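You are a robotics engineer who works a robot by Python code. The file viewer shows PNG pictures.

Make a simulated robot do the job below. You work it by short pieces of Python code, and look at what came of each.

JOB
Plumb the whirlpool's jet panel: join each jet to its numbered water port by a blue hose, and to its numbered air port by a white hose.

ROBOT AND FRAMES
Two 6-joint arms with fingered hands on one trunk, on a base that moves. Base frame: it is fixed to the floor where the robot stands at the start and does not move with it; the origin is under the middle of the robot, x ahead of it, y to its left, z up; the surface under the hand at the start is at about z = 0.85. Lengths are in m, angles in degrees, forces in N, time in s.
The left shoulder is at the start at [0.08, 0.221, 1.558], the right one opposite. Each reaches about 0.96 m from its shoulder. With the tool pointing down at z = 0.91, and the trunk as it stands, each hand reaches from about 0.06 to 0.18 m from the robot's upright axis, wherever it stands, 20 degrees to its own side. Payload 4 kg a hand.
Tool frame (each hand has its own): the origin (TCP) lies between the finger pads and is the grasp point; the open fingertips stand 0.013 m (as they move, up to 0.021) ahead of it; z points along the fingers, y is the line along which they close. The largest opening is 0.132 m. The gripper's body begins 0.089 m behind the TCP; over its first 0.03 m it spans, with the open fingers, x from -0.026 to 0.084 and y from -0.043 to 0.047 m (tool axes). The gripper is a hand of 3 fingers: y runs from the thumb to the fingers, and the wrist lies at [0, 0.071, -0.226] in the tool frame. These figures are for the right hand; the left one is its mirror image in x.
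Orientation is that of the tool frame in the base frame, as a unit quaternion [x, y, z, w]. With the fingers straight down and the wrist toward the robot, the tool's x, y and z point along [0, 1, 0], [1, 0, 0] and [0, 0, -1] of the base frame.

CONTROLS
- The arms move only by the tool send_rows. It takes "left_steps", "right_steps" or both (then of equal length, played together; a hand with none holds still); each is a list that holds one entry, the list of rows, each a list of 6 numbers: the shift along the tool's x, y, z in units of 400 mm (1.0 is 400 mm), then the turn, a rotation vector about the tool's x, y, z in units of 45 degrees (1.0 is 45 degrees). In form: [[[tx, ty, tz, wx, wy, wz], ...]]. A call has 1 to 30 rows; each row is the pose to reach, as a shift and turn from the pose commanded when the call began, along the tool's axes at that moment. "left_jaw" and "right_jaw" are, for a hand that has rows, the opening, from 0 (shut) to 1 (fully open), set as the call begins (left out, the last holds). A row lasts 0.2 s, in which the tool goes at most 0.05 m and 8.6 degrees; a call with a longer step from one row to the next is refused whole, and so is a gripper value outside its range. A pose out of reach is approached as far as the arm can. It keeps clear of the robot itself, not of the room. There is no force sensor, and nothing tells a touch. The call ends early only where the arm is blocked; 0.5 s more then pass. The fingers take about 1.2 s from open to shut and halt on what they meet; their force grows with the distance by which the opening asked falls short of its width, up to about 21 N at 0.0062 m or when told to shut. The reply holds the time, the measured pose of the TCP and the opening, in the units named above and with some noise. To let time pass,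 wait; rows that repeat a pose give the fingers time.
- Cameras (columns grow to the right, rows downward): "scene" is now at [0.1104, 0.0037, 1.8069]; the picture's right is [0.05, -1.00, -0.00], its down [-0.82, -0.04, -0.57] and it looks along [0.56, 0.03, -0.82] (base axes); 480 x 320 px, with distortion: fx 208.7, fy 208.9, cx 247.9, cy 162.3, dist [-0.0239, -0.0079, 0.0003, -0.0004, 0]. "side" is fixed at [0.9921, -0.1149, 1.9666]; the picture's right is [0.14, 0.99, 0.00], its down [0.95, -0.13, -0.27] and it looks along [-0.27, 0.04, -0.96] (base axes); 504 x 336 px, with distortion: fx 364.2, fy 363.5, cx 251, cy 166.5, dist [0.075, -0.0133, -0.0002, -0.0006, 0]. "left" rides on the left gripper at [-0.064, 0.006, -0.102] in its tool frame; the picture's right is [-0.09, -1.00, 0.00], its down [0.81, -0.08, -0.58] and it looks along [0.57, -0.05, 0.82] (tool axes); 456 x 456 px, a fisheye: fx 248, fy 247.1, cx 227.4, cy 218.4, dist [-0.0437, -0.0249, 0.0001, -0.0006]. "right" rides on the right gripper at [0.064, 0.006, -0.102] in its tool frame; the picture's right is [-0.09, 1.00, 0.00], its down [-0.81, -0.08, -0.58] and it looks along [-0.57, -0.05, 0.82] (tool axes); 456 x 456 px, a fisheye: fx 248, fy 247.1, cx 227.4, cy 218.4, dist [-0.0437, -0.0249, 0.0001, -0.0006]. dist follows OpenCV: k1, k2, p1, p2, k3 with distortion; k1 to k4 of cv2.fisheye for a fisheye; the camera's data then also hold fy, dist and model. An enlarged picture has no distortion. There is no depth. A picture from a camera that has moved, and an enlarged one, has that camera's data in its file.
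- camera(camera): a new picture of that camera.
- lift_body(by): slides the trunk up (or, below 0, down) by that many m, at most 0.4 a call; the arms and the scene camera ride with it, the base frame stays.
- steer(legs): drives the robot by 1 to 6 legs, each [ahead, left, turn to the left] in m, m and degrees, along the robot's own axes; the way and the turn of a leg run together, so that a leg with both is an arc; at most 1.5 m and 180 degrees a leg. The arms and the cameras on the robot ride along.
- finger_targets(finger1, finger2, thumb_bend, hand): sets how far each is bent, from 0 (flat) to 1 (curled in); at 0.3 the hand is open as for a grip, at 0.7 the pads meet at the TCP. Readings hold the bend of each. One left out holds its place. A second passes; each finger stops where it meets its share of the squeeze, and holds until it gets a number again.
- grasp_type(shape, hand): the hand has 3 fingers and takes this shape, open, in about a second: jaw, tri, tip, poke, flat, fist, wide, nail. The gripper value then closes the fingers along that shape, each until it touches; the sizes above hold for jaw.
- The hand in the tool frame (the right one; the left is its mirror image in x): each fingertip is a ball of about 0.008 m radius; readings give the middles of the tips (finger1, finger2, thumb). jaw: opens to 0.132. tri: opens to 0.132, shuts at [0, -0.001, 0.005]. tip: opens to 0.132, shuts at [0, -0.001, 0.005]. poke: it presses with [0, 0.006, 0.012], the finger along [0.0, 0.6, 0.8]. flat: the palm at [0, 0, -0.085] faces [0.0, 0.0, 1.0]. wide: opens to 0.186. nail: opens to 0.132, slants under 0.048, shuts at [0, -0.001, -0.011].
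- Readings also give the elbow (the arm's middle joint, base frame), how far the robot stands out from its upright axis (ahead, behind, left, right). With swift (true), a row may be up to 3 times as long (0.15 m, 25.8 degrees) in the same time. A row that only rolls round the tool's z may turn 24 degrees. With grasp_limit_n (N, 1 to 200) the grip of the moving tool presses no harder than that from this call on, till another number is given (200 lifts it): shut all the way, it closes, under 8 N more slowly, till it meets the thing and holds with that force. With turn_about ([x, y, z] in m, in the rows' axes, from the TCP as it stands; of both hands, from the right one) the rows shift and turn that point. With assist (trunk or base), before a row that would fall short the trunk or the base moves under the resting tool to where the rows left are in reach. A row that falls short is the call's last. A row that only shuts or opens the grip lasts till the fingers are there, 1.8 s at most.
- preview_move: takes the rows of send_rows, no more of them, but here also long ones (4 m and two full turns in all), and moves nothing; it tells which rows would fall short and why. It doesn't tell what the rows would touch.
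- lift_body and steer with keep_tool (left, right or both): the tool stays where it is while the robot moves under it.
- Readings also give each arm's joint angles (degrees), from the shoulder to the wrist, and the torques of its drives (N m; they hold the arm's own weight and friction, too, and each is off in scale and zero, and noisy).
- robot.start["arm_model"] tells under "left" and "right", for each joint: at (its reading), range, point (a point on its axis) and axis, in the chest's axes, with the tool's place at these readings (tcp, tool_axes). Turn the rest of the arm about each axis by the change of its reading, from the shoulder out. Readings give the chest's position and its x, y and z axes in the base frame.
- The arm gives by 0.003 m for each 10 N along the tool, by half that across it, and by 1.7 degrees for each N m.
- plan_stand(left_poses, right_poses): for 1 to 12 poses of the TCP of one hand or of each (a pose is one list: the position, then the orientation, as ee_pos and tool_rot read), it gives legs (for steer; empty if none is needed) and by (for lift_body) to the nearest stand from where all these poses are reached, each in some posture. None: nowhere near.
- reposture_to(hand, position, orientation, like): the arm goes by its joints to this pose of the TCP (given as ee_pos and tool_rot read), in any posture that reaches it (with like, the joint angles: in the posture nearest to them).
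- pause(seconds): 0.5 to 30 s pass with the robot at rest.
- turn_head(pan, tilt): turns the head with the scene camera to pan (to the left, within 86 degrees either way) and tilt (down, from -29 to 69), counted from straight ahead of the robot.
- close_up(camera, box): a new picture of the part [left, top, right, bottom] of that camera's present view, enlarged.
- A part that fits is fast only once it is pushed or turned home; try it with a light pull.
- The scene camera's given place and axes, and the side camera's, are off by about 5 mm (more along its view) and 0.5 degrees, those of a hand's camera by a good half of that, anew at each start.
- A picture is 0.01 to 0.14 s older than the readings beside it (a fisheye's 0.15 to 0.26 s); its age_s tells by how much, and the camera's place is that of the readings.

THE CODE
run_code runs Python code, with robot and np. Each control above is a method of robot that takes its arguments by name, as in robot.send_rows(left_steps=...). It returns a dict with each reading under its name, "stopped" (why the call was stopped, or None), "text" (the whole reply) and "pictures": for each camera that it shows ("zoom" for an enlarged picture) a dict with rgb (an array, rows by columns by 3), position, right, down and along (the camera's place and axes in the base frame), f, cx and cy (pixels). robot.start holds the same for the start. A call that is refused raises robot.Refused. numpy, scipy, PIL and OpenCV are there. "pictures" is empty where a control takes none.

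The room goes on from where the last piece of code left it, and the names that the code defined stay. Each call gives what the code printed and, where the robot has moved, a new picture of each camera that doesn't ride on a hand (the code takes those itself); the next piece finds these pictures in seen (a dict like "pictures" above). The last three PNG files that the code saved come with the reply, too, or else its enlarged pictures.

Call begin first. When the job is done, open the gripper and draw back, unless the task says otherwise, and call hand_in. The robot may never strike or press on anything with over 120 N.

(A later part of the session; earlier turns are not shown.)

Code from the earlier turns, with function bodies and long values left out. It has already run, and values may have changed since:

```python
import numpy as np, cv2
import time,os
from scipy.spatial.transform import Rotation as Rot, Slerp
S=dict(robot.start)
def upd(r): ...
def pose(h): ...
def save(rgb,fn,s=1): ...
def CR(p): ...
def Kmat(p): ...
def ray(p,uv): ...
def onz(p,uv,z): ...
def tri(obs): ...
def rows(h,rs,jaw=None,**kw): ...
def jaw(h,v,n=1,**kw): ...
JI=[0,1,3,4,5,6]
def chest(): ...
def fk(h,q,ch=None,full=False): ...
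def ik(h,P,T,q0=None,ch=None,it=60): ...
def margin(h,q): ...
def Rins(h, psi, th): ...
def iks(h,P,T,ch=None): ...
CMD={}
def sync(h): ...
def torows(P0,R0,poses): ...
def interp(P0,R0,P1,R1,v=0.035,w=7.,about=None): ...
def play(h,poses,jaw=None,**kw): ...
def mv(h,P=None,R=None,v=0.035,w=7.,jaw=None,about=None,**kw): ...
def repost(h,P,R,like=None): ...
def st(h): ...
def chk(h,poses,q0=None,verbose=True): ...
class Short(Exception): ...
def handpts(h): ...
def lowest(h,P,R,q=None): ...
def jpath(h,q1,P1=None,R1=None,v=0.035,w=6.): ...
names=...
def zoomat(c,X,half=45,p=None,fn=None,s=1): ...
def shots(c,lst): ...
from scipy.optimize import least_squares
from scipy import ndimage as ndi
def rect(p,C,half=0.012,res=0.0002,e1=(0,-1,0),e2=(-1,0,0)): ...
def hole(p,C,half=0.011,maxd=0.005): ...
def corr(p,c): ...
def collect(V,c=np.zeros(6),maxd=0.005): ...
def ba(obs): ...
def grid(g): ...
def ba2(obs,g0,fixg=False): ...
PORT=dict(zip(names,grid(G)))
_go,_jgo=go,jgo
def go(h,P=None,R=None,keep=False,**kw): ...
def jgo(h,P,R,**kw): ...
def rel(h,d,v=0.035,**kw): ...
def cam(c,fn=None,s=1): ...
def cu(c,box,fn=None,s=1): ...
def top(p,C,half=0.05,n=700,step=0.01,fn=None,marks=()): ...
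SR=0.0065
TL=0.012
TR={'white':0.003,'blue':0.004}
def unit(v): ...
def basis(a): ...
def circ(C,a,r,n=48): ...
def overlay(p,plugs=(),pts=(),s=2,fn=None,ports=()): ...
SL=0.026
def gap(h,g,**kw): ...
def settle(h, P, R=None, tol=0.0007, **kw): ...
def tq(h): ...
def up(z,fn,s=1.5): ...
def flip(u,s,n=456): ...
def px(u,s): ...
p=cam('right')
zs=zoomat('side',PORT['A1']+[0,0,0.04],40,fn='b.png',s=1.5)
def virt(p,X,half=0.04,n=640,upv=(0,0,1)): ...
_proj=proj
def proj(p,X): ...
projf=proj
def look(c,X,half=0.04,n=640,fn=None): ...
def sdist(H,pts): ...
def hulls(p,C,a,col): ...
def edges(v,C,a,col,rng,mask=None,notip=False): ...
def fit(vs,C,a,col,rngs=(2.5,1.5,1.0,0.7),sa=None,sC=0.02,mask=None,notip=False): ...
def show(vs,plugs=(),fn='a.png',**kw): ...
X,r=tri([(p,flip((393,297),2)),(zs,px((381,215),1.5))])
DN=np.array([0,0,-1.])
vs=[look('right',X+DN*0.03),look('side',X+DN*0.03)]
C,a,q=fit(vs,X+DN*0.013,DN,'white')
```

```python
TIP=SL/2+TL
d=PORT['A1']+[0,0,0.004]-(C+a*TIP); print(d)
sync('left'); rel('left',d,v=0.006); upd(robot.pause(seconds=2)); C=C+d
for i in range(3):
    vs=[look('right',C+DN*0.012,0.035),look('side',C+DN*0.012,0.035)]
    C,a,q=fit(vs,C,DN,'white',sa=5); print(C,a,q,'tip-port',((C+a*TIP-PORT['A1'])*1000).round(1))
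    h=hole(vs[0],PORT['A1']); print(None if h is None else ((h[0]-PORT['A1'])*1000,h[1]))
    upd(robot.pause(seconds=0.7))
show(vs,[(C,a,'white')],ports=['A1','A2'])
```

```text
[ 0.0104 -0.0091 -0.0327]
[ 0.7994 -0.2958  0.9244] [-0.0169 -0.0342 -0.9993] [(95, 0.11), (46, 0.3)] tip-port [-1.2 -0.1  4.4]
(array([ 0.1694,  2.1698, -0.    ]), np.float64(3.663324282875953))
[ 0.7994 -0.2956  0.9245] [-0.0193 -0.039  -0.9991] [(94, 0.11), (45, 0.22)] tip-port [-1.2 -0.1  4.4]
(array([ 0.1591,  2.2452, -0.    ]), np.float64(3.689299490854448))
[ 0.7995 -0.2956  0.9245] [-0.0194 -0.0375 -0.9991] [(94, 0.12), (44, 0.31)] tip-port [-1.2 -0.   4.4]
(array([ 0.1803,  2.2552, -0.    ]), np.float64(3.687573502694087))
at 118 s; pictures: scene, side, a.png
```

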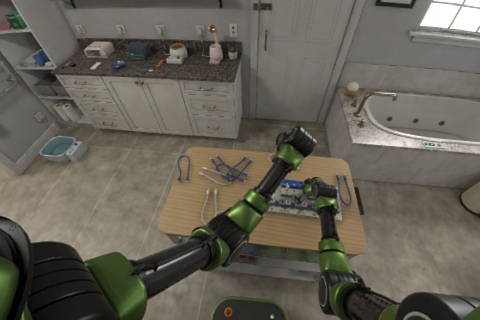

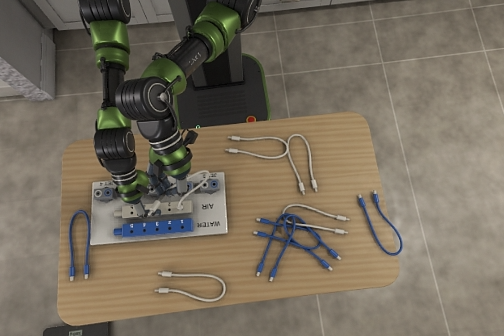

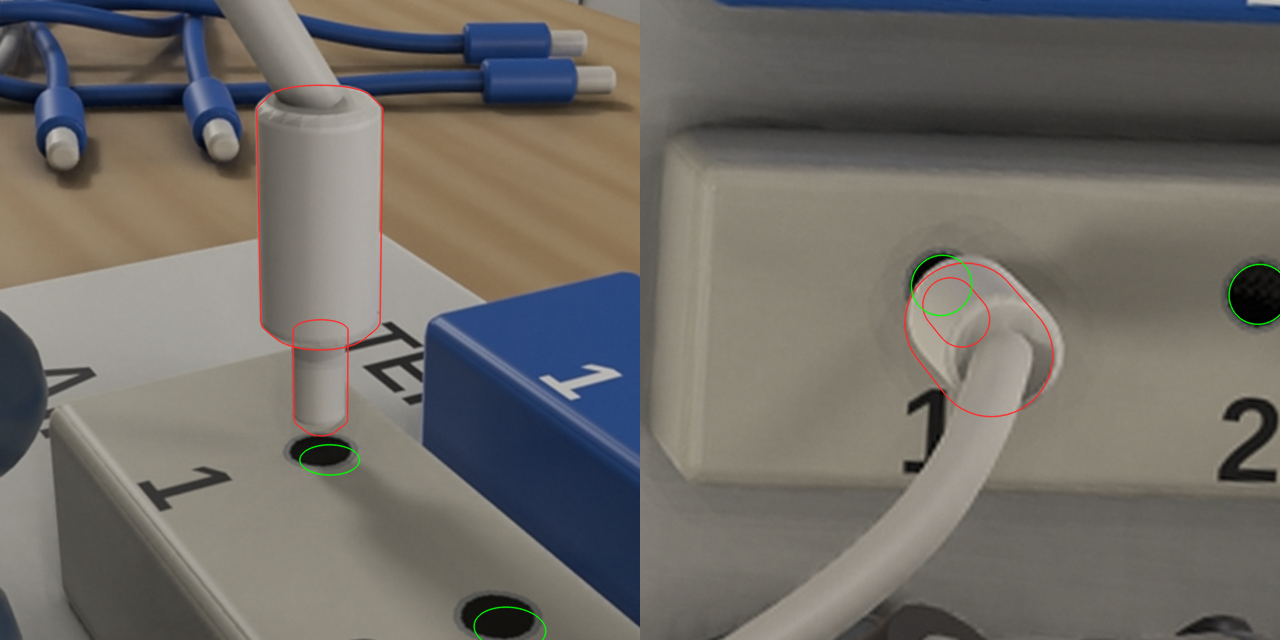

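```python
def register(c,near=None,half=0.06,use=None):
    # refine the camera pose of the present view from the holes that are seen; returns correction on top of CC
    p=cam(c); X=PORT[near] if isinstance(near,str) else near
    srcs=[p]
    if X is not None: srcs.append(look(c,X,half,700))
    O=[]
    for s_ in srcs:
        for n in (use or names):
            if n in USED or (PORT[n]-s_['position'])@s_['along']<0.04: continue
            h=hole(s_,PORT[n],maxd=0.004)
            if h is None or np.linalg.norm(h[0]-PORT[n])>0.005: continue
            r0=4.2 if (n[0]=='W' or n[-1]=='w') else 3.4
            if abs(h[1]-r0)>0.6: continue
            O.append((n,unit(h[0]-s_['position']),1. if s_ is p else 2.))
    if not O: return np.zeros(6),[]
    o=np.array(p['position']); Xs=np.array([PORT[x[0]] for x in O]); D=np.array([x[1] for x in O]); W=np.array([x[2] for x in O])
    f=lambda x:np.r_[(np.cross(Xs-o-x[:3],Rot.from_rotvec(x[3:]).apply(D))*W[:,None]).ravel()/0.0003,x[:3]/0.001,x[3:]/0.003]
    s=least_squares(f,np.zeros(6),loss='cauchy',x_scale=0.001)
    return s.x,sorted(set(x[0] for x in O))
def adj(v,x):
    q=dict(v); q['position']=v['position']+x[:3]; R=Rot.from_rotvec(x[3:])
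    for k in('right','down','along'): q[k]=R.apply(v[k])
    return q
def rlook(c,X,half=0.035,near=None):
    x,u=register(c,X if near is None else near); v=adj(look(c,X,half),x); v['reg']=(x[:3].round(4)*1000,len(u)); return v
USED=set()
vs=[rlook('right',C+DN*0.012),rlook('side',C+DN*0.012)]; print([v['reg'] for v in vs])
C,a,q=fit(vs,C,DN,'white',sa=5); e=C+a*TIP-PORT['A1']; print(C,a,q,'tip-port',(e*1000).round(1))
show(vs,[(C,a,'white')],'a.png',ports=['A1','A2'])
rel('left',[-e[0],-e[1],0]); upd(robot.pause(seconds=1))
rel('left',[0,0,-0.012],v=0.002); upd(robot.pause(seconds=1))
vs=[rlook('right',C+DN*0.012),rlook('side',C+DN*0.012)]
show(vs,[],'b.png',ports=['A2'])
```

```text
[(array([-0. , -1.3, -0.3]), 10), (array([0.2, 0.1, 0.1]), 9)]
[ 0.8008 -0.2951  0.9231] [-0.0205 -0.0344 -0.9992] [(94, 0.11), (52, 0.27)] tip-port [0.1 0.5 3. ]
at 123 s; pictures: scene, side, a.png, b.png
```

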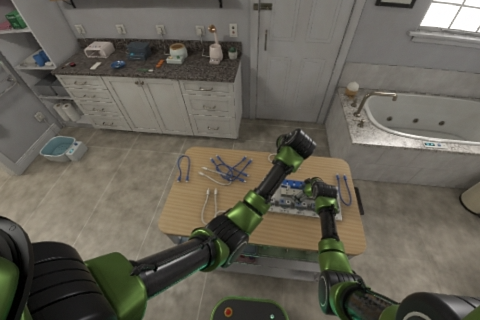

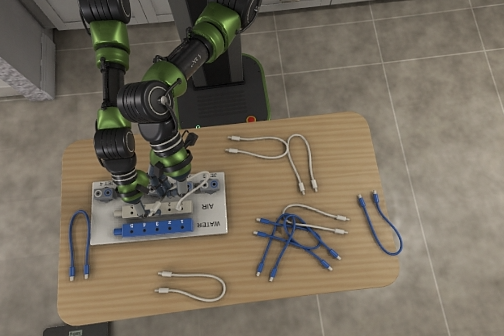

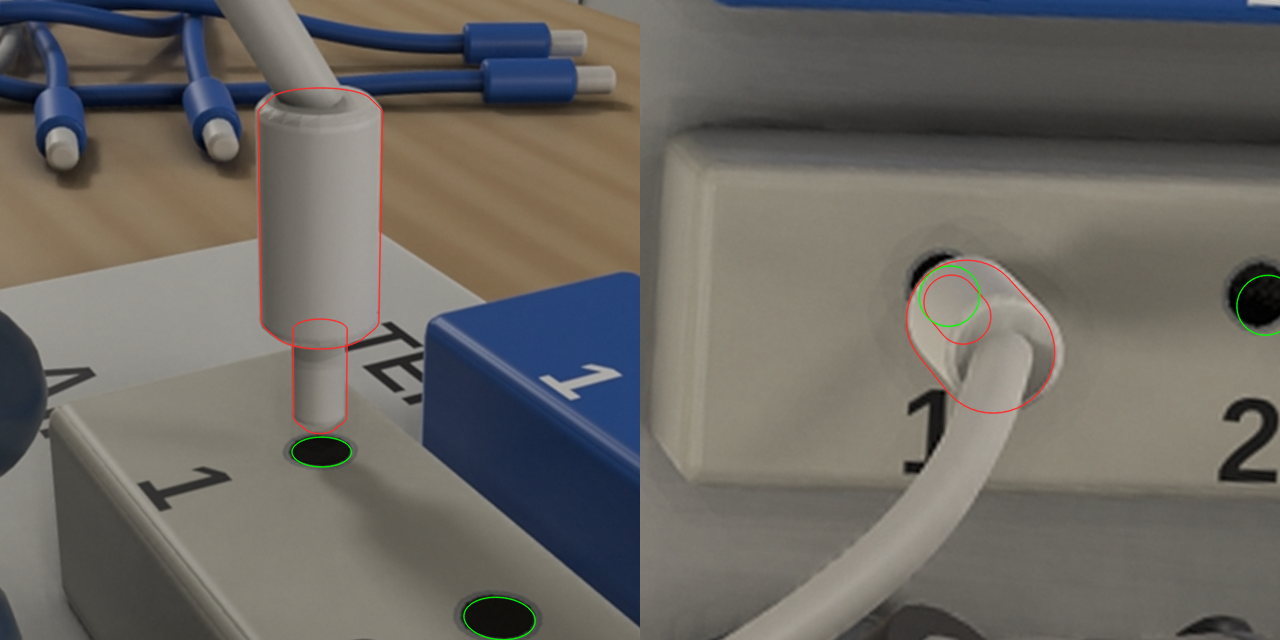

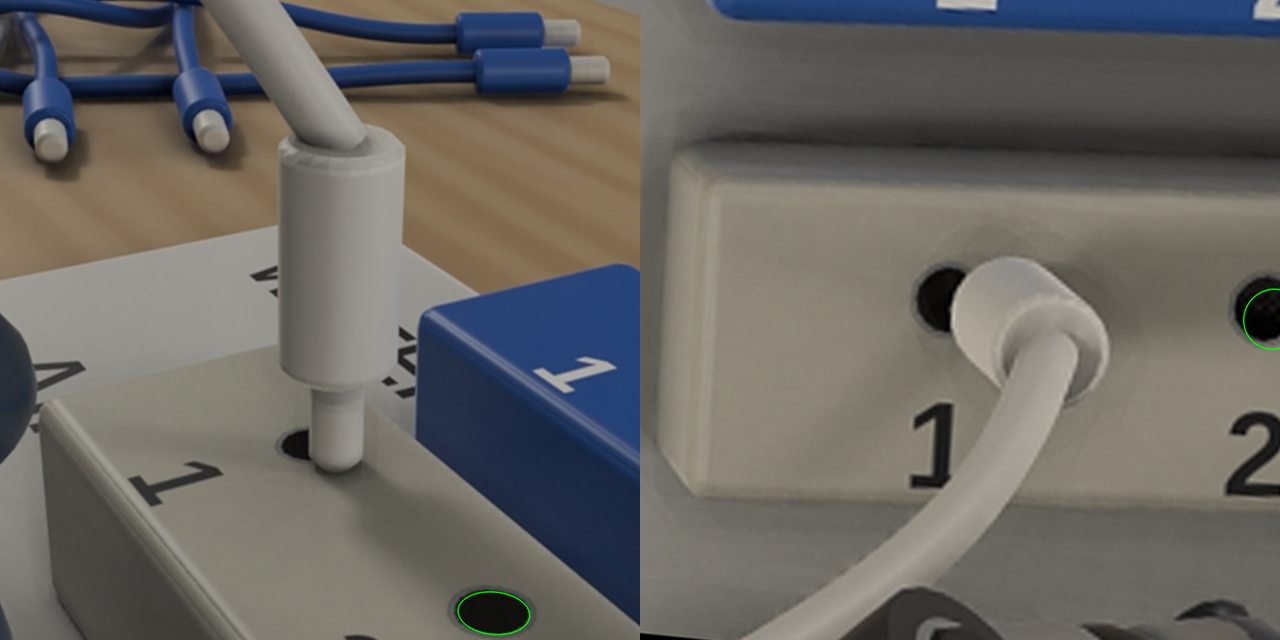

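```python
def rlook(c,X,half=0.035,near=None):
    if c=='side': return look(c,X,half)
    x,u=register(c,X if near is None else near); v=adj(look(c,X,half),x); v['reg']=(x[:3].round(4)*1000,len(u)); v['x']=x; return v
rel('left',[0,0,0.020],v=0.005); upd(robot.pause(seconds=2))
C=C+[0,0,0.008]
vs=[look('right',C+DN*0.012,0.035),look('side',C+DN*0.012,0.035)]
C,a,q=fit(vs,C,DN,'white',sa=5); print(C,a,q)
def gripP(C,a,R,back=0.004,yo=0.0023): return C-a*back-R@np.array([0,yo,0.005])
Rg=Rins('right',240,28); gap('right',0.034)
settle('right',gripP(C,a,Rg),Rg,v=0.012); st('right')
v=look('right',C,0.035); C,a,q=fit([v],C,a,'white',sa=5); P,R=pose('right'); print(R.T@(C-P),R.T@a,q)
jaw('right',0,n=3,grasp_limit_n=7); st('right'); print(S['right_fingertips'])
vs=[v,look('right',C,0.035)]
show(vs,[(C,a,'white')],'a.png')
```

```text
[ 0.8007 -0.2955  0.932 ] [-0.0605 -0.1155 -0.9915] [(97, 0.11), (35, 0.22)]
right P [ 0.8014 -0.2987  0.9411] err [-0.3929 -0.5123  0.7623] rot [-0.1  0.2 -0. ] q [-2.2, 14.1, 0.0, 71.9, -3.7, -38.7, -135.6] gap 0.0326
[0.0032 0.0005 0.0093] [ 0.4794 -0.0066  0.8776] [(91, 0.08)]
right P [ 0.8014 -0.2986  0.9412] err [-0.3929 -0.4123  0.8623] rot [-0.2  0.1  0.1] q [-2.2, 14.1, 0.0, 72.0, -3.8, -38.7, -135.6] gap 0.0
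[[0.0117, 0.0103, 0.0057], [-0.0121, 0.0061, 0.0052], [-0.0002, -0.0084, 0.0035]]
at 133 s; pictures: scene, side, a.png
```

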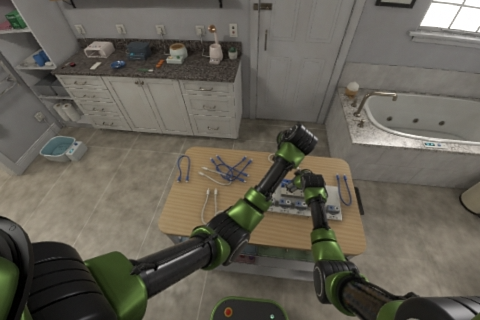

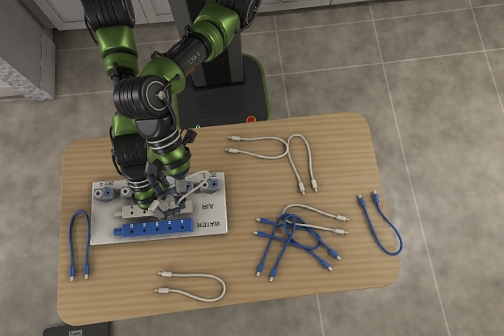

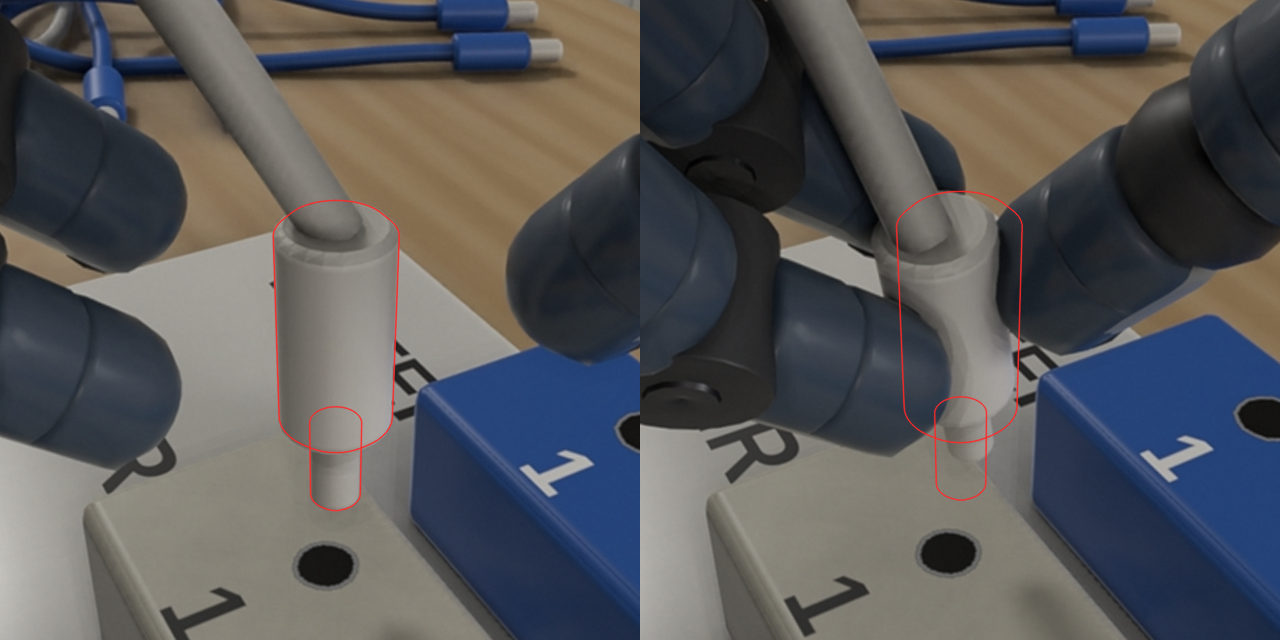

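```python
def fingerballs(h):
    P,R=pose(h); T=np.array(S[h+'_fingertips']); out=[]
    for i,t in enumerate(T):
        s=1 if i<2 else -1; d=np.array([0,s*0.85,-0.52]) if i<2 else np.array([0,-0.75,-0.66])
        for u in np.arange(0,0.031,0.004): out.append((P+R@(t+d*u),0.0085+u*0.08))
    return out
def fmask(C,hands=('right',)):
    B=sum([fingerballs(h) for h in hands],[])
    def m(v,P):
        k=np.ones(len(P),bool); D=np.linalg.norm(C-v['position'])
        for X,r in B:
            d=np.linalg.norm(X-v['position'])
            if d<D+0.006: k&=np.linalg.norm(P-proj(v,X),axis=1)>(r+0.0005)*v['f']/d
        return k
    return m
def tipsd(h,C,a):
    P,R=pose(h); T=np.array(S[h+'_fingertips'])@R.T+P
    return (np.linalg.norm(np.cross(T-C,a),axis=1)*1000).round(1),((T-C)@a*1000).round(1)
def fitsearch(vs,C,a,col,mask,n=10,sp=0.0015,sa=8,seed=0,**kw):
    rs=np.random.RandomState(seed); best=None
    for i in range(n):
        C1=C+(rs.randn(3)*sp if i else 0); a1=unit(a+(rs.randn(3)*np.radians(sa) if i else 0))
        c,b,q=fit(vs,C1,a1,col,mask=mask,**kw)
        sc=0
        for v in vs:
            E=edges(v,c,b,col,0.6,mask)
            if len(E[0]): sc+=(np.exp(-0.5*(sdist(hulls(v,c,b,col),E[0])/E[2]/0.2)**2)*E[1]).sum()
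        if best is None or sc>best[0]: best=(sc,c,b,q)
    return best[1],best[2],(round(best[0]),best[3])
t0=time.time()
vs=[rlook('right',C+DN*0.008,0.03),look('side',C,0.03),look('left',C,0.03)]
P,R=pose('right')
C1,a1,q=fitsearch(vs[:1],C,R@unit([0.3,-0.1,0.95]),'white',fmask(C)); print(C1,a1,q,R.T@(C1-P),R.T@a1,tipsd('right',C1,a1),time.time()-t0)
show(vs,[(C1,a1,'white')],'a.png',ports=['A1'])
```

```text
[ 0.8008 -0.2958  0.9315] [ 0.2116  0.133  -0.9683] (25, [(30, 0.03)]) [0.0026 0.002  0.0095] [ 0.2562 -0.1166  0.9596] (array([12.7, 13.5, 11.1]), array([-2.3, -8.4, -5.3])) 25.453192234039307
at 133 s; pictures: a.png
```

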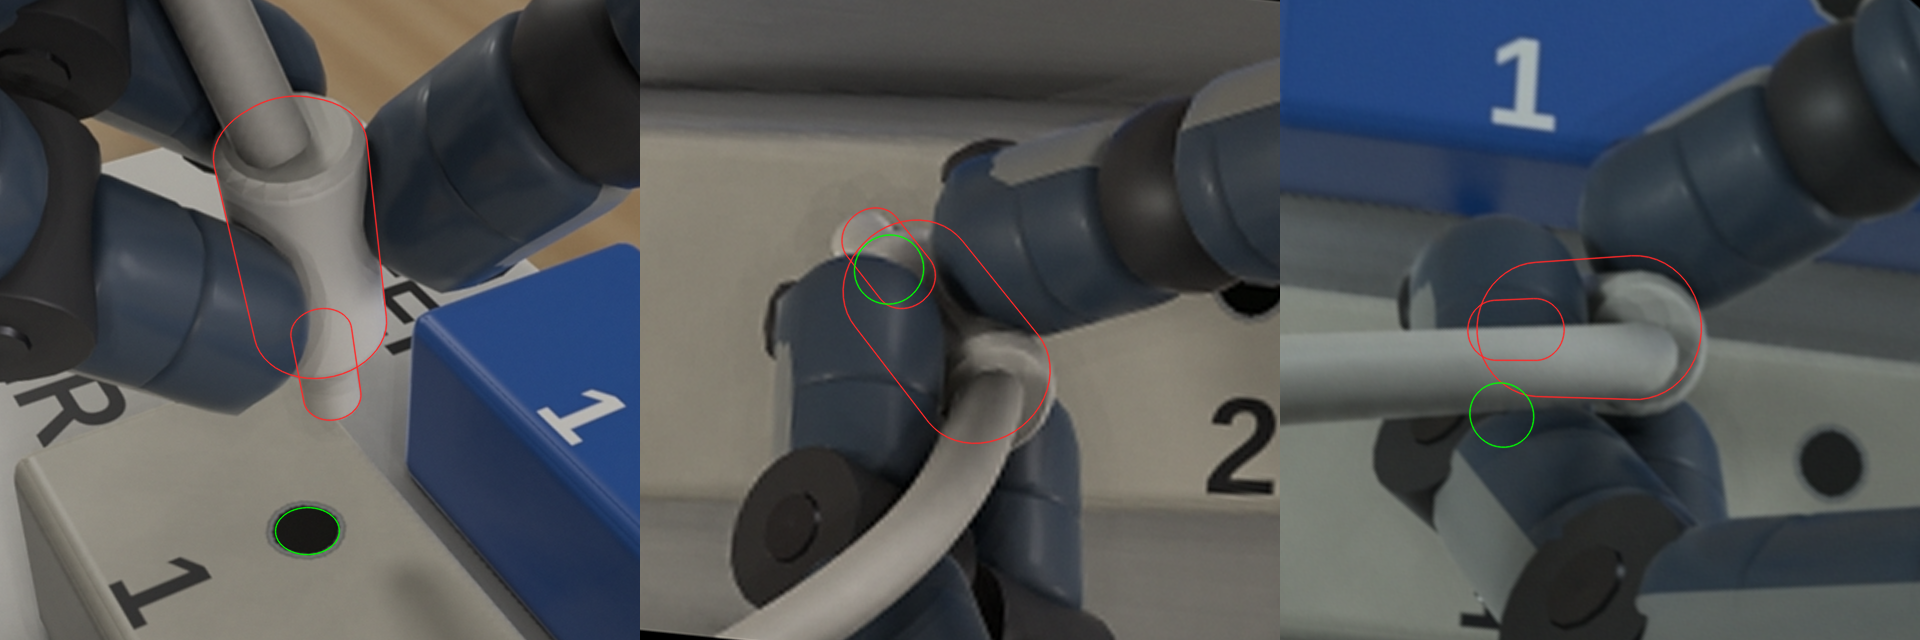

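```python
def rmin(a,b):
    ax=np.cross(a,b); s=np.linalg.norm(ax)
    return np.eye(3) if s<1e-9 else Rot.from_rotvec(ax/s*np.arctan2(s,a@b)).as_matrix()
HOLD={}
def camtool(h,v):
    # tool pose that belongs to a registered view
    P,R=pose(h)
    return P,R
def sethold(h,C,a,col):
    P,R=CMD[h]; HOLD[h]=(R.T@(C-P),R.T@a,col)
def held(h):
    P,R=CMD[h]; c,b,col=HOLD[h]; return P+R@c,R@b,col
def place(h,tip,rot=True,v=0.01,w=4,**kw):
    P,R=CMD[h]; c,b,col=HOLD[h]
    R2=rmin(R@b,DN)@R if rot else R
    return _go(h,np.array(tip)-R2@(c+b*TIP),R2,v=v,w=w,about=c+b*TIP,**kw)
def refit(h,port,extra=(),fn='a.png',n=1,half=0.03):
    C,a,col=held(h); X=C+a*0.008
    vs=[rlook(h,X,half)]+[rlook(c,X,half) for c in extra]
    m=fmask(C,(h,))
    C,a,q=fit(vs,C,a,col,mask=m,sa=5,sC=0.002) if n==1 else fitsearch(vs,C,a,col,m,n=n,sp=0.001,sa=5,sC=0.004)
    sethold(h,C,a,col); e=(C+a*TIP-PORT[port])*1000
    print('tip-port',e.round(1),'a',a.round(3),q,'hold',(HOLD[h][0]*1000).round(1),HOLD[h][1].round(3),vs[0].get('reg'))
    if fn: show(vs,[(C,a,col)],fn,ports=[port])
    return e
sethold('right',C1,a1,'white')
place('right',PORT['A1']+[0,0,0.004]); st('right')
refit('right','A1',('side',))
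```

```text
right P [ 0.8036 -0.2978  0.9323] err [ 0.5277 -0.0531 -0.4015] rot [-0.4 -0.   0. ] q [-5.4, 22.2, 0.0, 63.0, -12.7, -50.9, -132.6] gap 0.0
tip-port [-0.7  2.6  4.1] a [ 0.051  0.067 -0.997] [(28, 0.01), (7, 0.12)] hold [3.  4.3 8.7] [ 0.178 -0.126  0.976] (array([ 0.6, -0.5, -0.2]), 11)
at 134 s; pictures: scene, side, a.png
```

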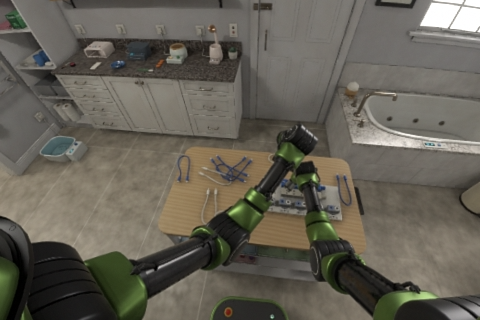

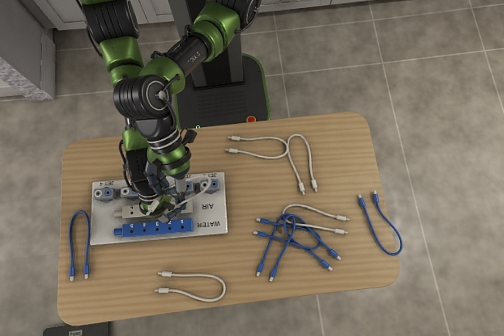

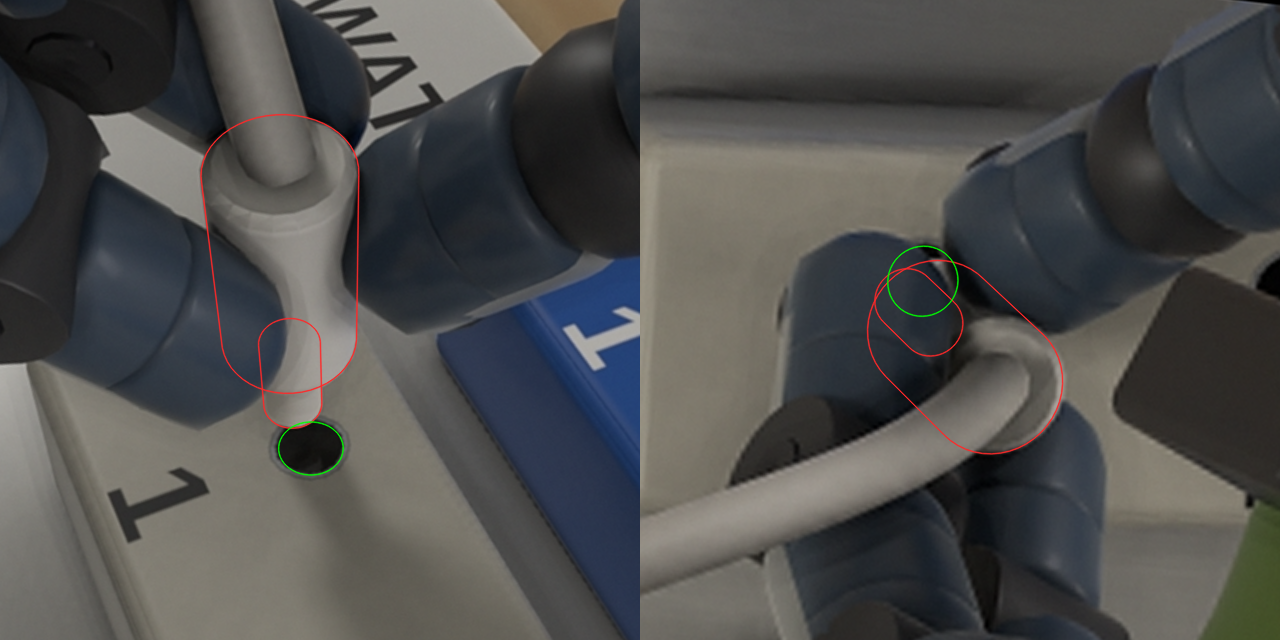

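```python
print(S['right_fingertips'],S['right_bend'])
upd(robot.pause(seconds=2)); print(S['right_fingertips'],S['right_bend'])
refit('right','A1',(),fn=None)
place('right',PORT['A1']+[0,0,0.0025]); print(S['right_fingertips'])
refit('right','A1',('side',)); print(tipsd('right',*held('right')[:2]))
```

```text
[[0.0121, 0.0106, 0.0063], [-0.0118, 0.0052, 0.0046], [-0.0002, -0.0084, 0.0035]] [0.68, 0.71, 0.7]
[[0.0121, 0.0106, 0.0063], [-0.0118, 0.0052, 0.0046], [-0.0002, -0.0084, 0.0035]] [0.68, 0.71, 0.7]
tip-port [-0.5  2.6  4.1] a [ 0.05   0.067 -0.996] [(27, 0.0)] hold [2.9 4.  8.7] [ 0.178 -0.125  0.976] (array([ 0.6, -0.4, -0.1]), 11)
!! short right 0.0018 4.1 ['time: 137.0', 'right hand out of reach, approached as far as the arm can: row 2 (row 2: the arm would meet the other arm; short by 0.003 m and 4.0 degrees)', "right joints allow a turn about the tool's z of: [0.0, -20.0]"]
Traceback (most recent call last):
  File "code36", line 4, in <module>
    place('right',PORT['A1']+[0,0,0.0025]); print(S['right_fingertips'])
    ~~~~~^^^^^^^^^^^^^^^^^^^^^^^^^^^^^^^^^
  File "code35", line 16, in place
    return _go(h,np.array(tip)-R2@(c+b*TIP),R2,v=v,w=w,about=c+b*TIP,**kw)
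  File "code10", line 8, in go
    if not play(h,ps,jaw,**kw): raise Short('short')
                                ^^^^^^^^^^^^^^^^^^^^
Short: short
at 137 s; pictures: scene, side, 303_zoom.png, 305_zoom.png
```

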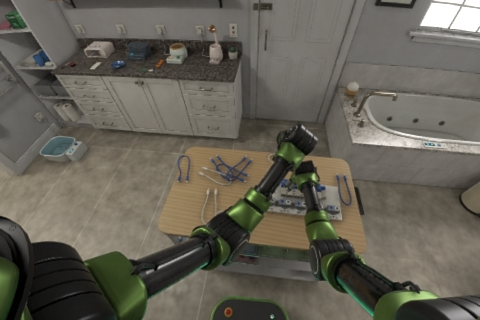

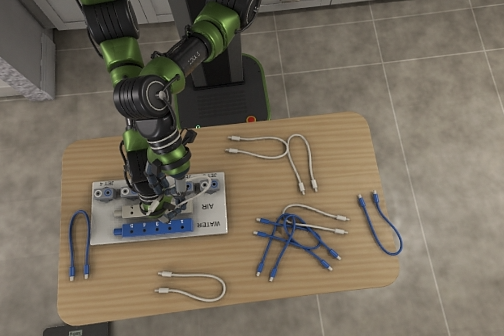

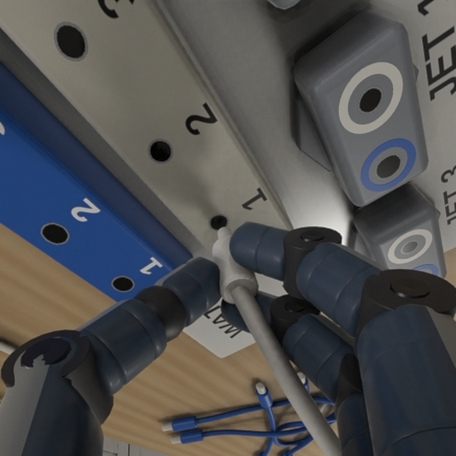

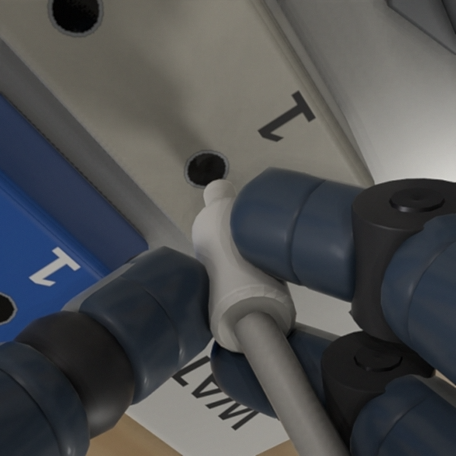

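```python
go('left',[0.79,-0.18,1.13],Rins('left',125,25),v=0.015); st('left')
refit('right','A1',(),fn=None)
place('right',PORT['A1']+[0,0,0.0025]); print(S['right_fingertips'])
refit('right','A1',('side','left')); print(tipsd('right',*held('right')[:2]))
```

```text
left P [ 0.7902 -0.177   1.1306] err [0.2 3.  0.6] rot [ 0.2  0.3 -0.1] q [-24.6, 22.2, 0.0, 93.3, -23.7, -75.8, -113.9] gap 0.0001
tip-port [-0.5  3.3  3.8] a [ 0.042  0.062 -0.997] [(25, 0.01)] hold [2.8 5.1 8.8] [ 0.174 -0.122  0.977] (array([ 0.9, -1.4,  0.3]), 11)
[[0.0121, 0.0106, 0.0063], [-0.0118, 0.0052, 0.0046], [-0.0002, -0.0084, 0.0035]]
tip-port [ 0.6 -0.   3.2] a [-0.012 -0.039 -0.999] [(24, 0.02), (5, 0.28), (7, 0.11)] hold [1.3 4.9 8.3] [ 0.213 -0.132  0.968] (array([-0.3, -0.3,  0.3]), 10)
(array([13.3, 11.8, 12.4]), array([-1.2, -7.1, -4. ]))
at 140 s; pictures: scene, side, a.png
```

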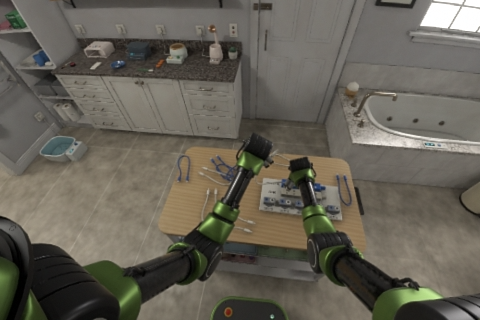

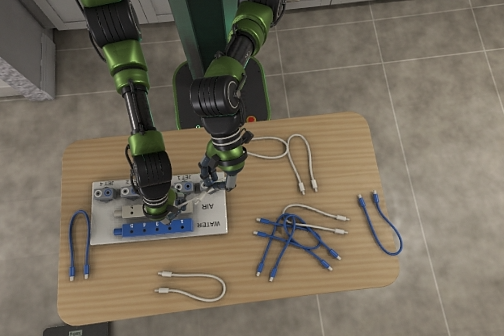

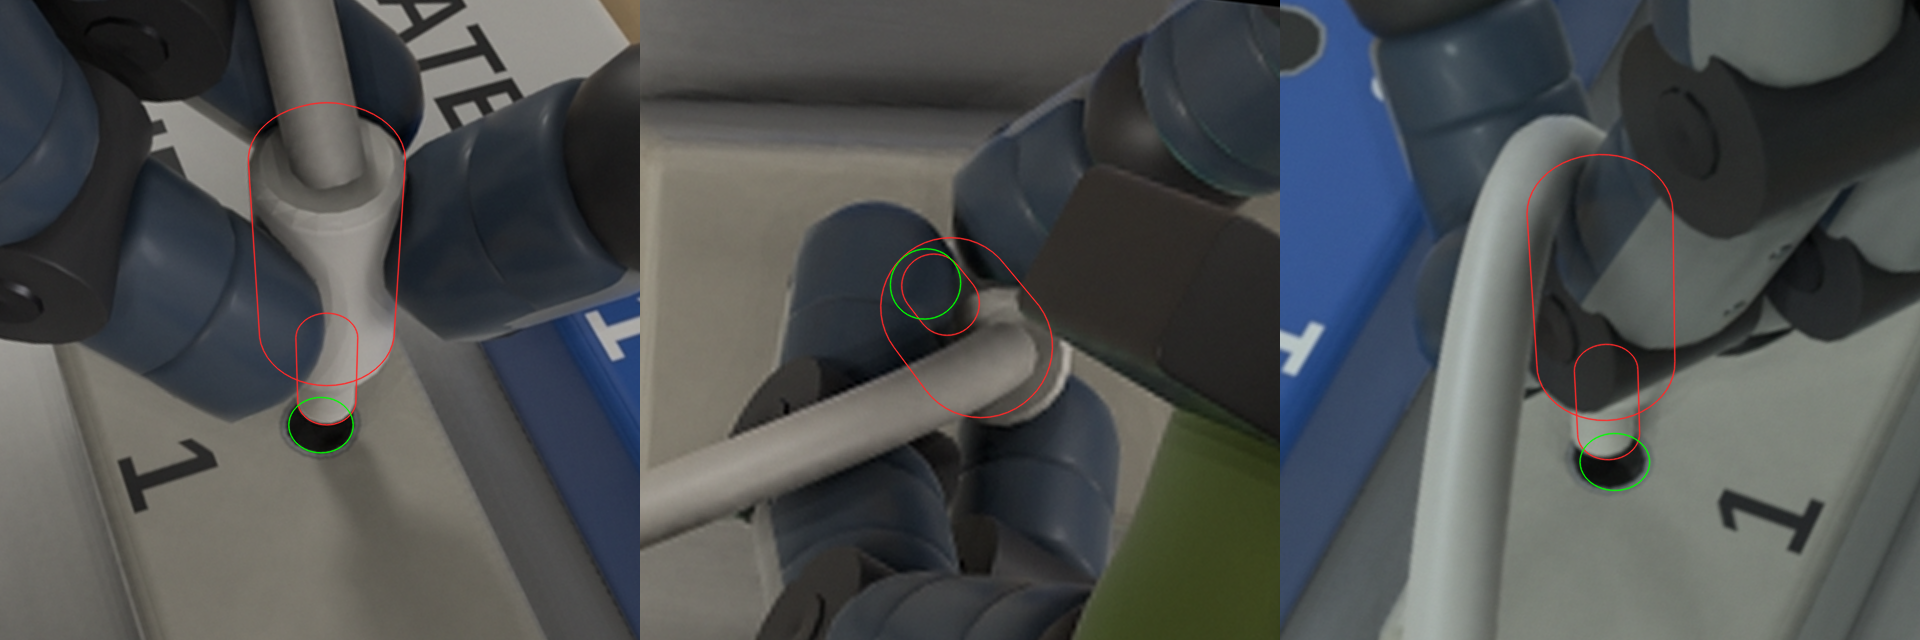

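```python
def fz(h,t0):
    # rough vertical force on the tool (up = +) from the change in joint torques
    q=np.array(S[h+'_joint angles']); p,t,pts,axs=fk(h,q,None,True)
    J=np.cross(axs,p-pts); d=(tq(h)-t0)[JI]
    w=np.array([0.3,1/0.35,1/0.2,1/0.06,1/0.05,1/0.05])
    F=np.linalg.lstsq(np.vstack([J*w[:,None],np.eye(3)*0.05]),np.r_[-d*w,0,0,0],rcond=None)[0]
    return F.round(1)
def push(h,port,steps,v=0.002):
    global T0
    for s in steps:
        rel(h,[0,0,-s],v=v); C,a,_=held(h)
        print('depth cmd %.1f'%((PORT[port][2]-(C+a*TIP)[2])*1000),'give',((pose(h)[0]-CMD[h][0]-E0)*1000).round(1),'F',fz(h,T0),S[h+'_finger_gap'])
rel('right',[-0.0004,0,-0.001]); T0=tq('right'); E0=pose('right')[0]-CMD['right'][0]
push('right','A1',[0.002]*4)
C,a,_=held('right'); show([look('right',C+a*0.008,0.03),look('left',C+a*0.008,0.03)],[(C,a,'white')])
```

```text
depth cmd -0.2 give [ 0.5 -0.5  0.4] F [ 0.4 -0.4 -0.5] 0.0
depth cmd 1.8 give [ 0.8  0.3 -0.5] F [-0.3 -0.4  0.4] 0.0
depth cmd 3.8 give [ 0.5 -0.4 -0.3] F [-0.3 -0.3  1.5] 0.0
depth cmd 5.8 give [0.6 1.9 2.1] F [-0.4 -0.8  3.1] 0.0
at 144 s; pictures: scene, side, a.png
```

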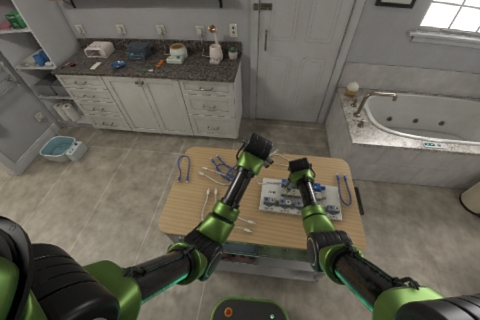

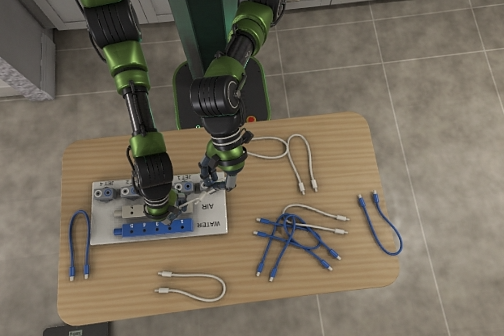

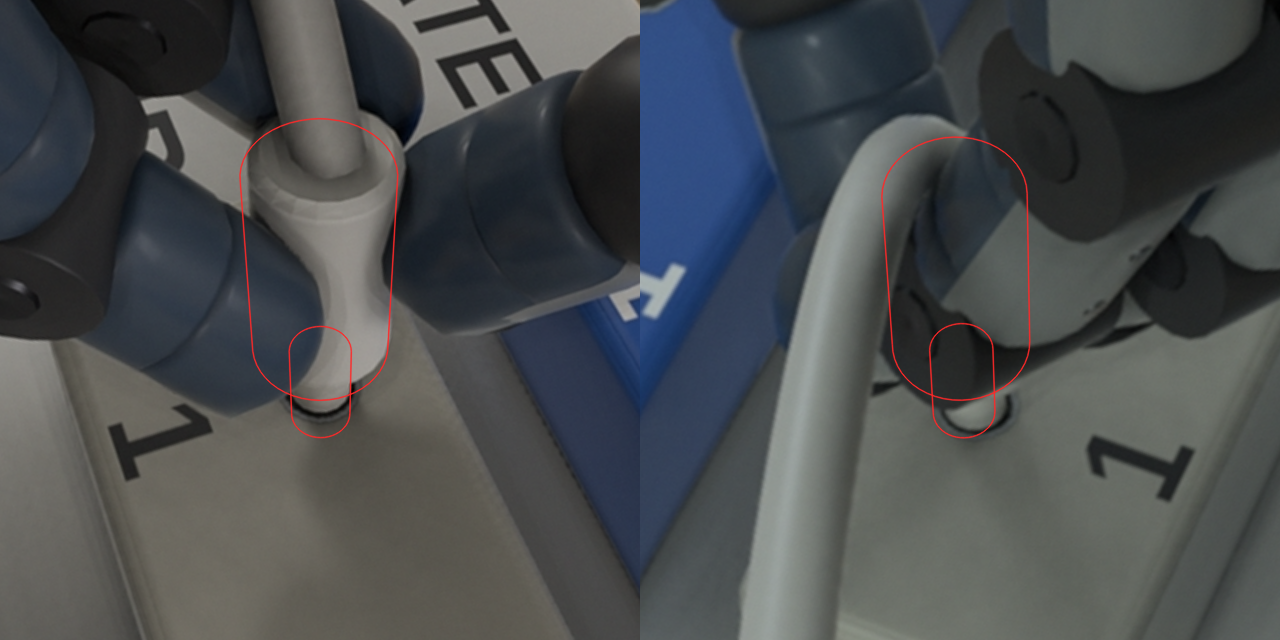

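```python
push('right','A1',[0.0015]*6)
C,a,_=held('right'); X=PORT['A1']+[0,0,0.008]; show([look('right',X,0.03),look('left',X,0.03)],[(PORT['A1']+[0,0,SL/2],DN,'white')]); print(S['right_fingertips'])
```

```text
depth cmd 7.3 give [3.1 1.9 2.2] F [ 0.2 -0.8  2.6] 0.0
depth cmd 8.8 give [3.2 2.  3.3] F [-0.6 -0.8  4. ] 0.0
depth cmd 10.3 give [1.9 0.1 1.5] F [-0.2 -1.   6.1] 0.0
depth cmd 11.8 give [ 0.6 -0.3  3.8] F [ 0.9 -0.8  6.9] 0.0
depth cmd 13.3 give [1.1 0.2 3.6] F [-0.3 -1.3  9.7] 0.0
depth cmd 14.8 give [ 1.7 -0.2  4.7] F [-0.8 -1.5 10.9] 0.0
[[0.0121, 0.0106, 0.0063], [-0.0119, 0.0046, 0.0047], [0.0001, -0.0079, 0.0039]]
at 147 s; pictures: scene, side, a.png
```

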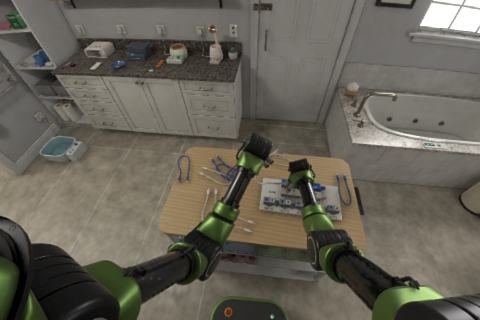

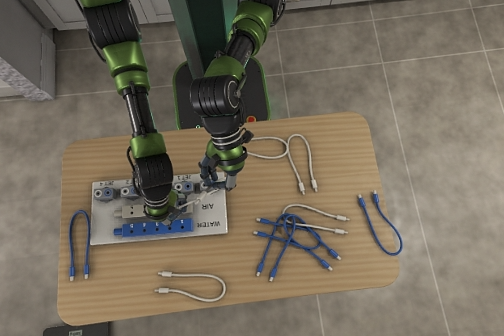

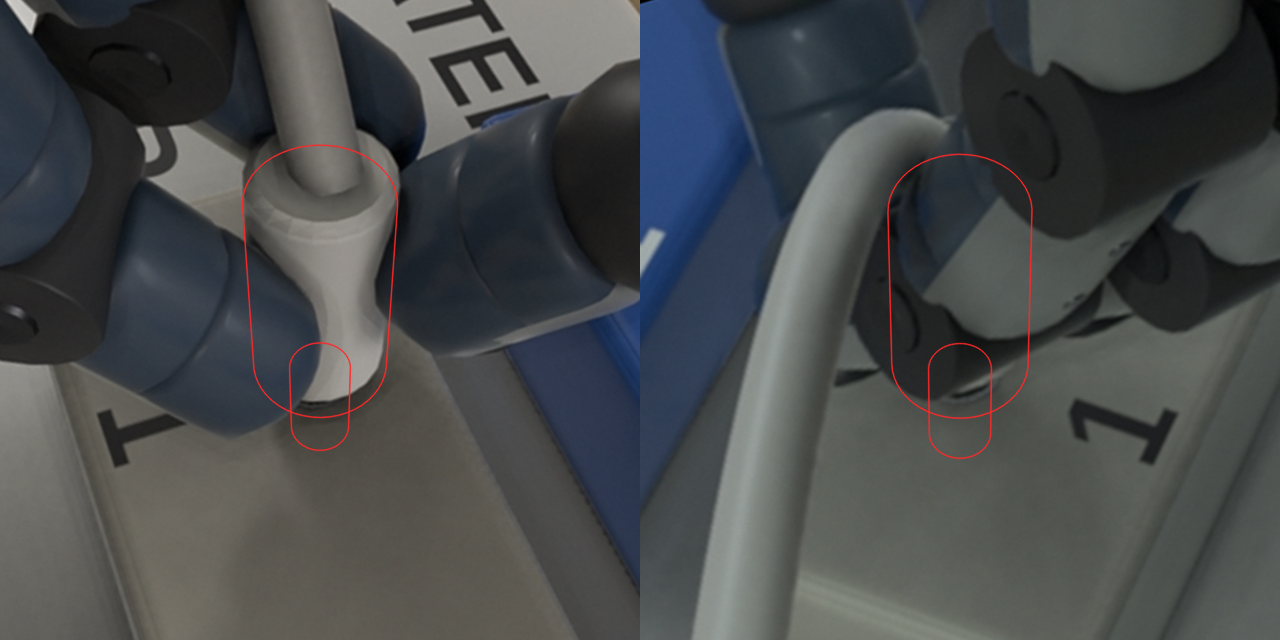

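```python
X=PORT['A1']+[0,0,0.008]; ims=[]
for k in range(3):
    push('right','A1',[0.0015]*2); ims.append(rlook('right',X,0.025))
show(ims,[(PORT['A1']+[0,0,SL/2],DN,'white')]); print(S['right_fingertips'])
```

```text
depth cmd 16.3 give [ 1.  -1.   2.9] F [-0.5 -1.6  8.9] 0.0
depth cmd 17.8 give [ 1.1 -0.2  4.2] F [-0.9 -1.8  8.7] 0.0
depth cmd 19.3 give [ 1.4 -0.2  5.5] F [-2.2 -2.  11.1] 0.0
depth cmd 20.8 give [2.4 0.  5. ] F [-3.  -2.3 13.1] 0.0
depth cmd 22.3 give [ 2.5 -0.1  6. ] F [-3.2 -2.4 13.1] 0.0
depth cmd 23.8 give [2.7 1.1 6.7] F [-2.5 -2.2 14.4] 0.0
[[0.0118, 0.0122, 0.0064], [-0.0119, 0.0046, 0.0047], [0.0003, -0.0074, 0.0026]]
at 150 s; pictures: scene, side, a.png
```

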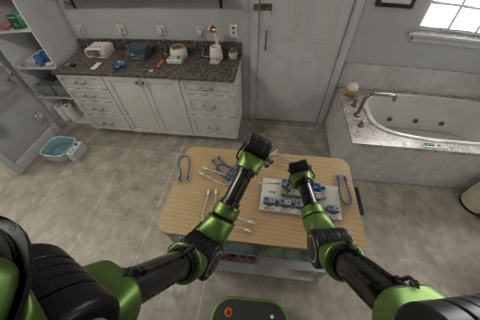

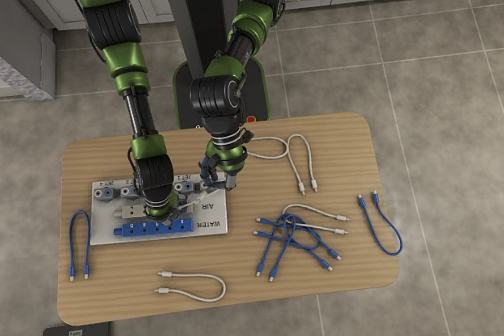

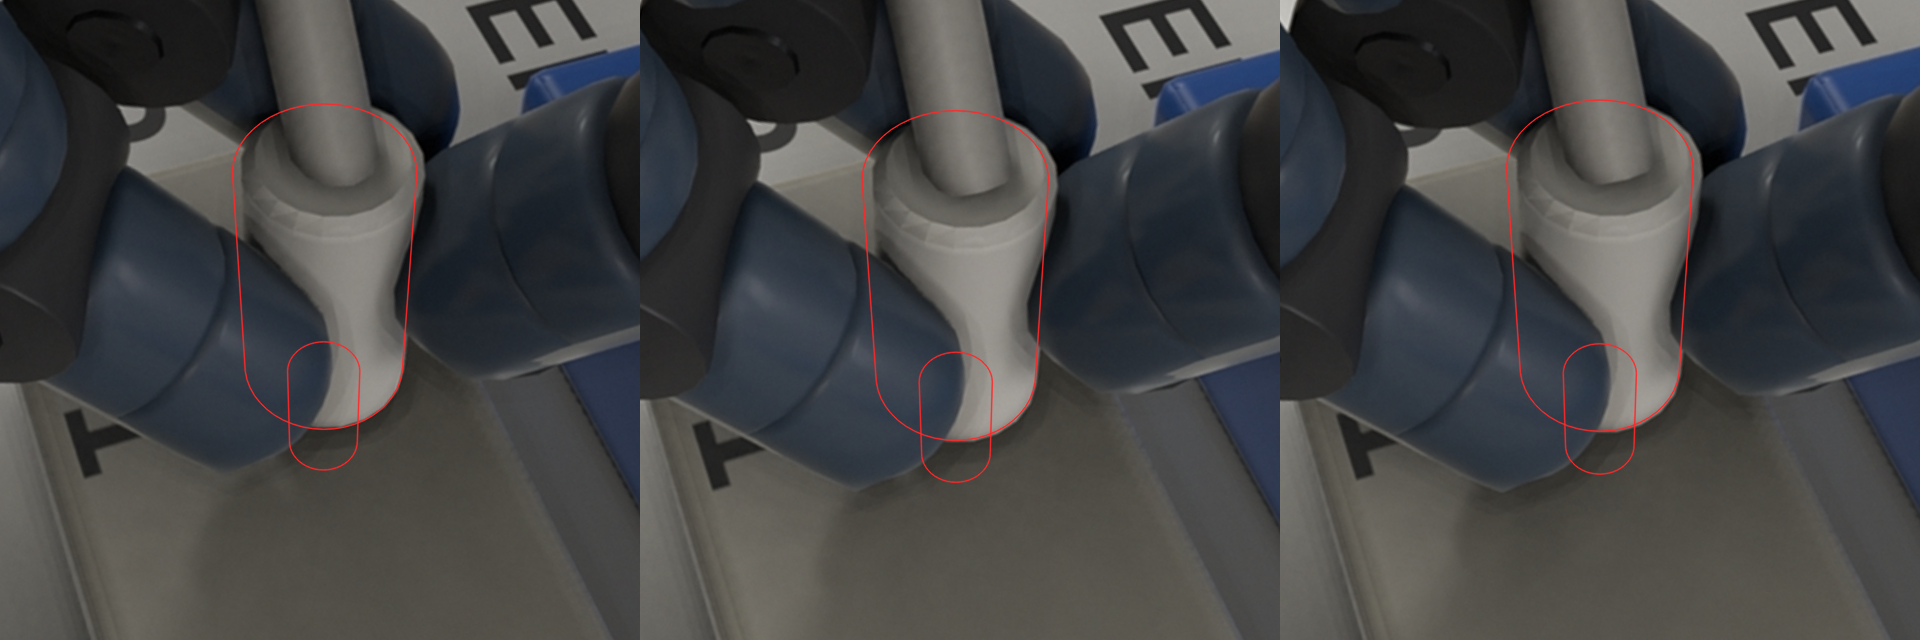

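```python
push('right','A1',[-0.004,-0.002,-0.0015,-0.001,-0.001])
ims=[rlook('right',X,0.025)]
push('right','A1',[0.002])
gap('right',0.026,grasp_limit_n=7); USED.add('A1')
ims.append(rlook('right',X,0.025))
show(ims,[(PORT['A1']+[0,0,SL/2],DN,'white')]); print(S['right_fingertips'])
```

```text
depth cmd 19.8 give [2.5 1.1 2.6] F [-0.8 -1.8  6.1] 0.0
depth cmd 17.8 give [2.2 1.1 0.9] F [ 1.5 -1.7  3.7] 0.0
depth cmd 16.3 give [2.1 0.1 0.5] F [ 2.6 -1.5  1.1] 0.0
depth cmd 15.3 give [ 1.8  0.2 -0.3] F [ 3.7 -1.8 -1.3] 0.0
depth cmd 14.3 give [ 0.3  0.4 -0.8] F [ 4.6 -1.8 -2.8] 0.0
depth cmd 16.3 give [0.1 0.2 1.1] F [ 3.1 -0.8  1. ] 0.0
[[0.0115, 0.0215, 0.0049], [-0.0119, 0.0208, 0.0053], [-0.0003, -0.0221, 0.0047]]
at 156 s; pictures: scene, side, a.png
```

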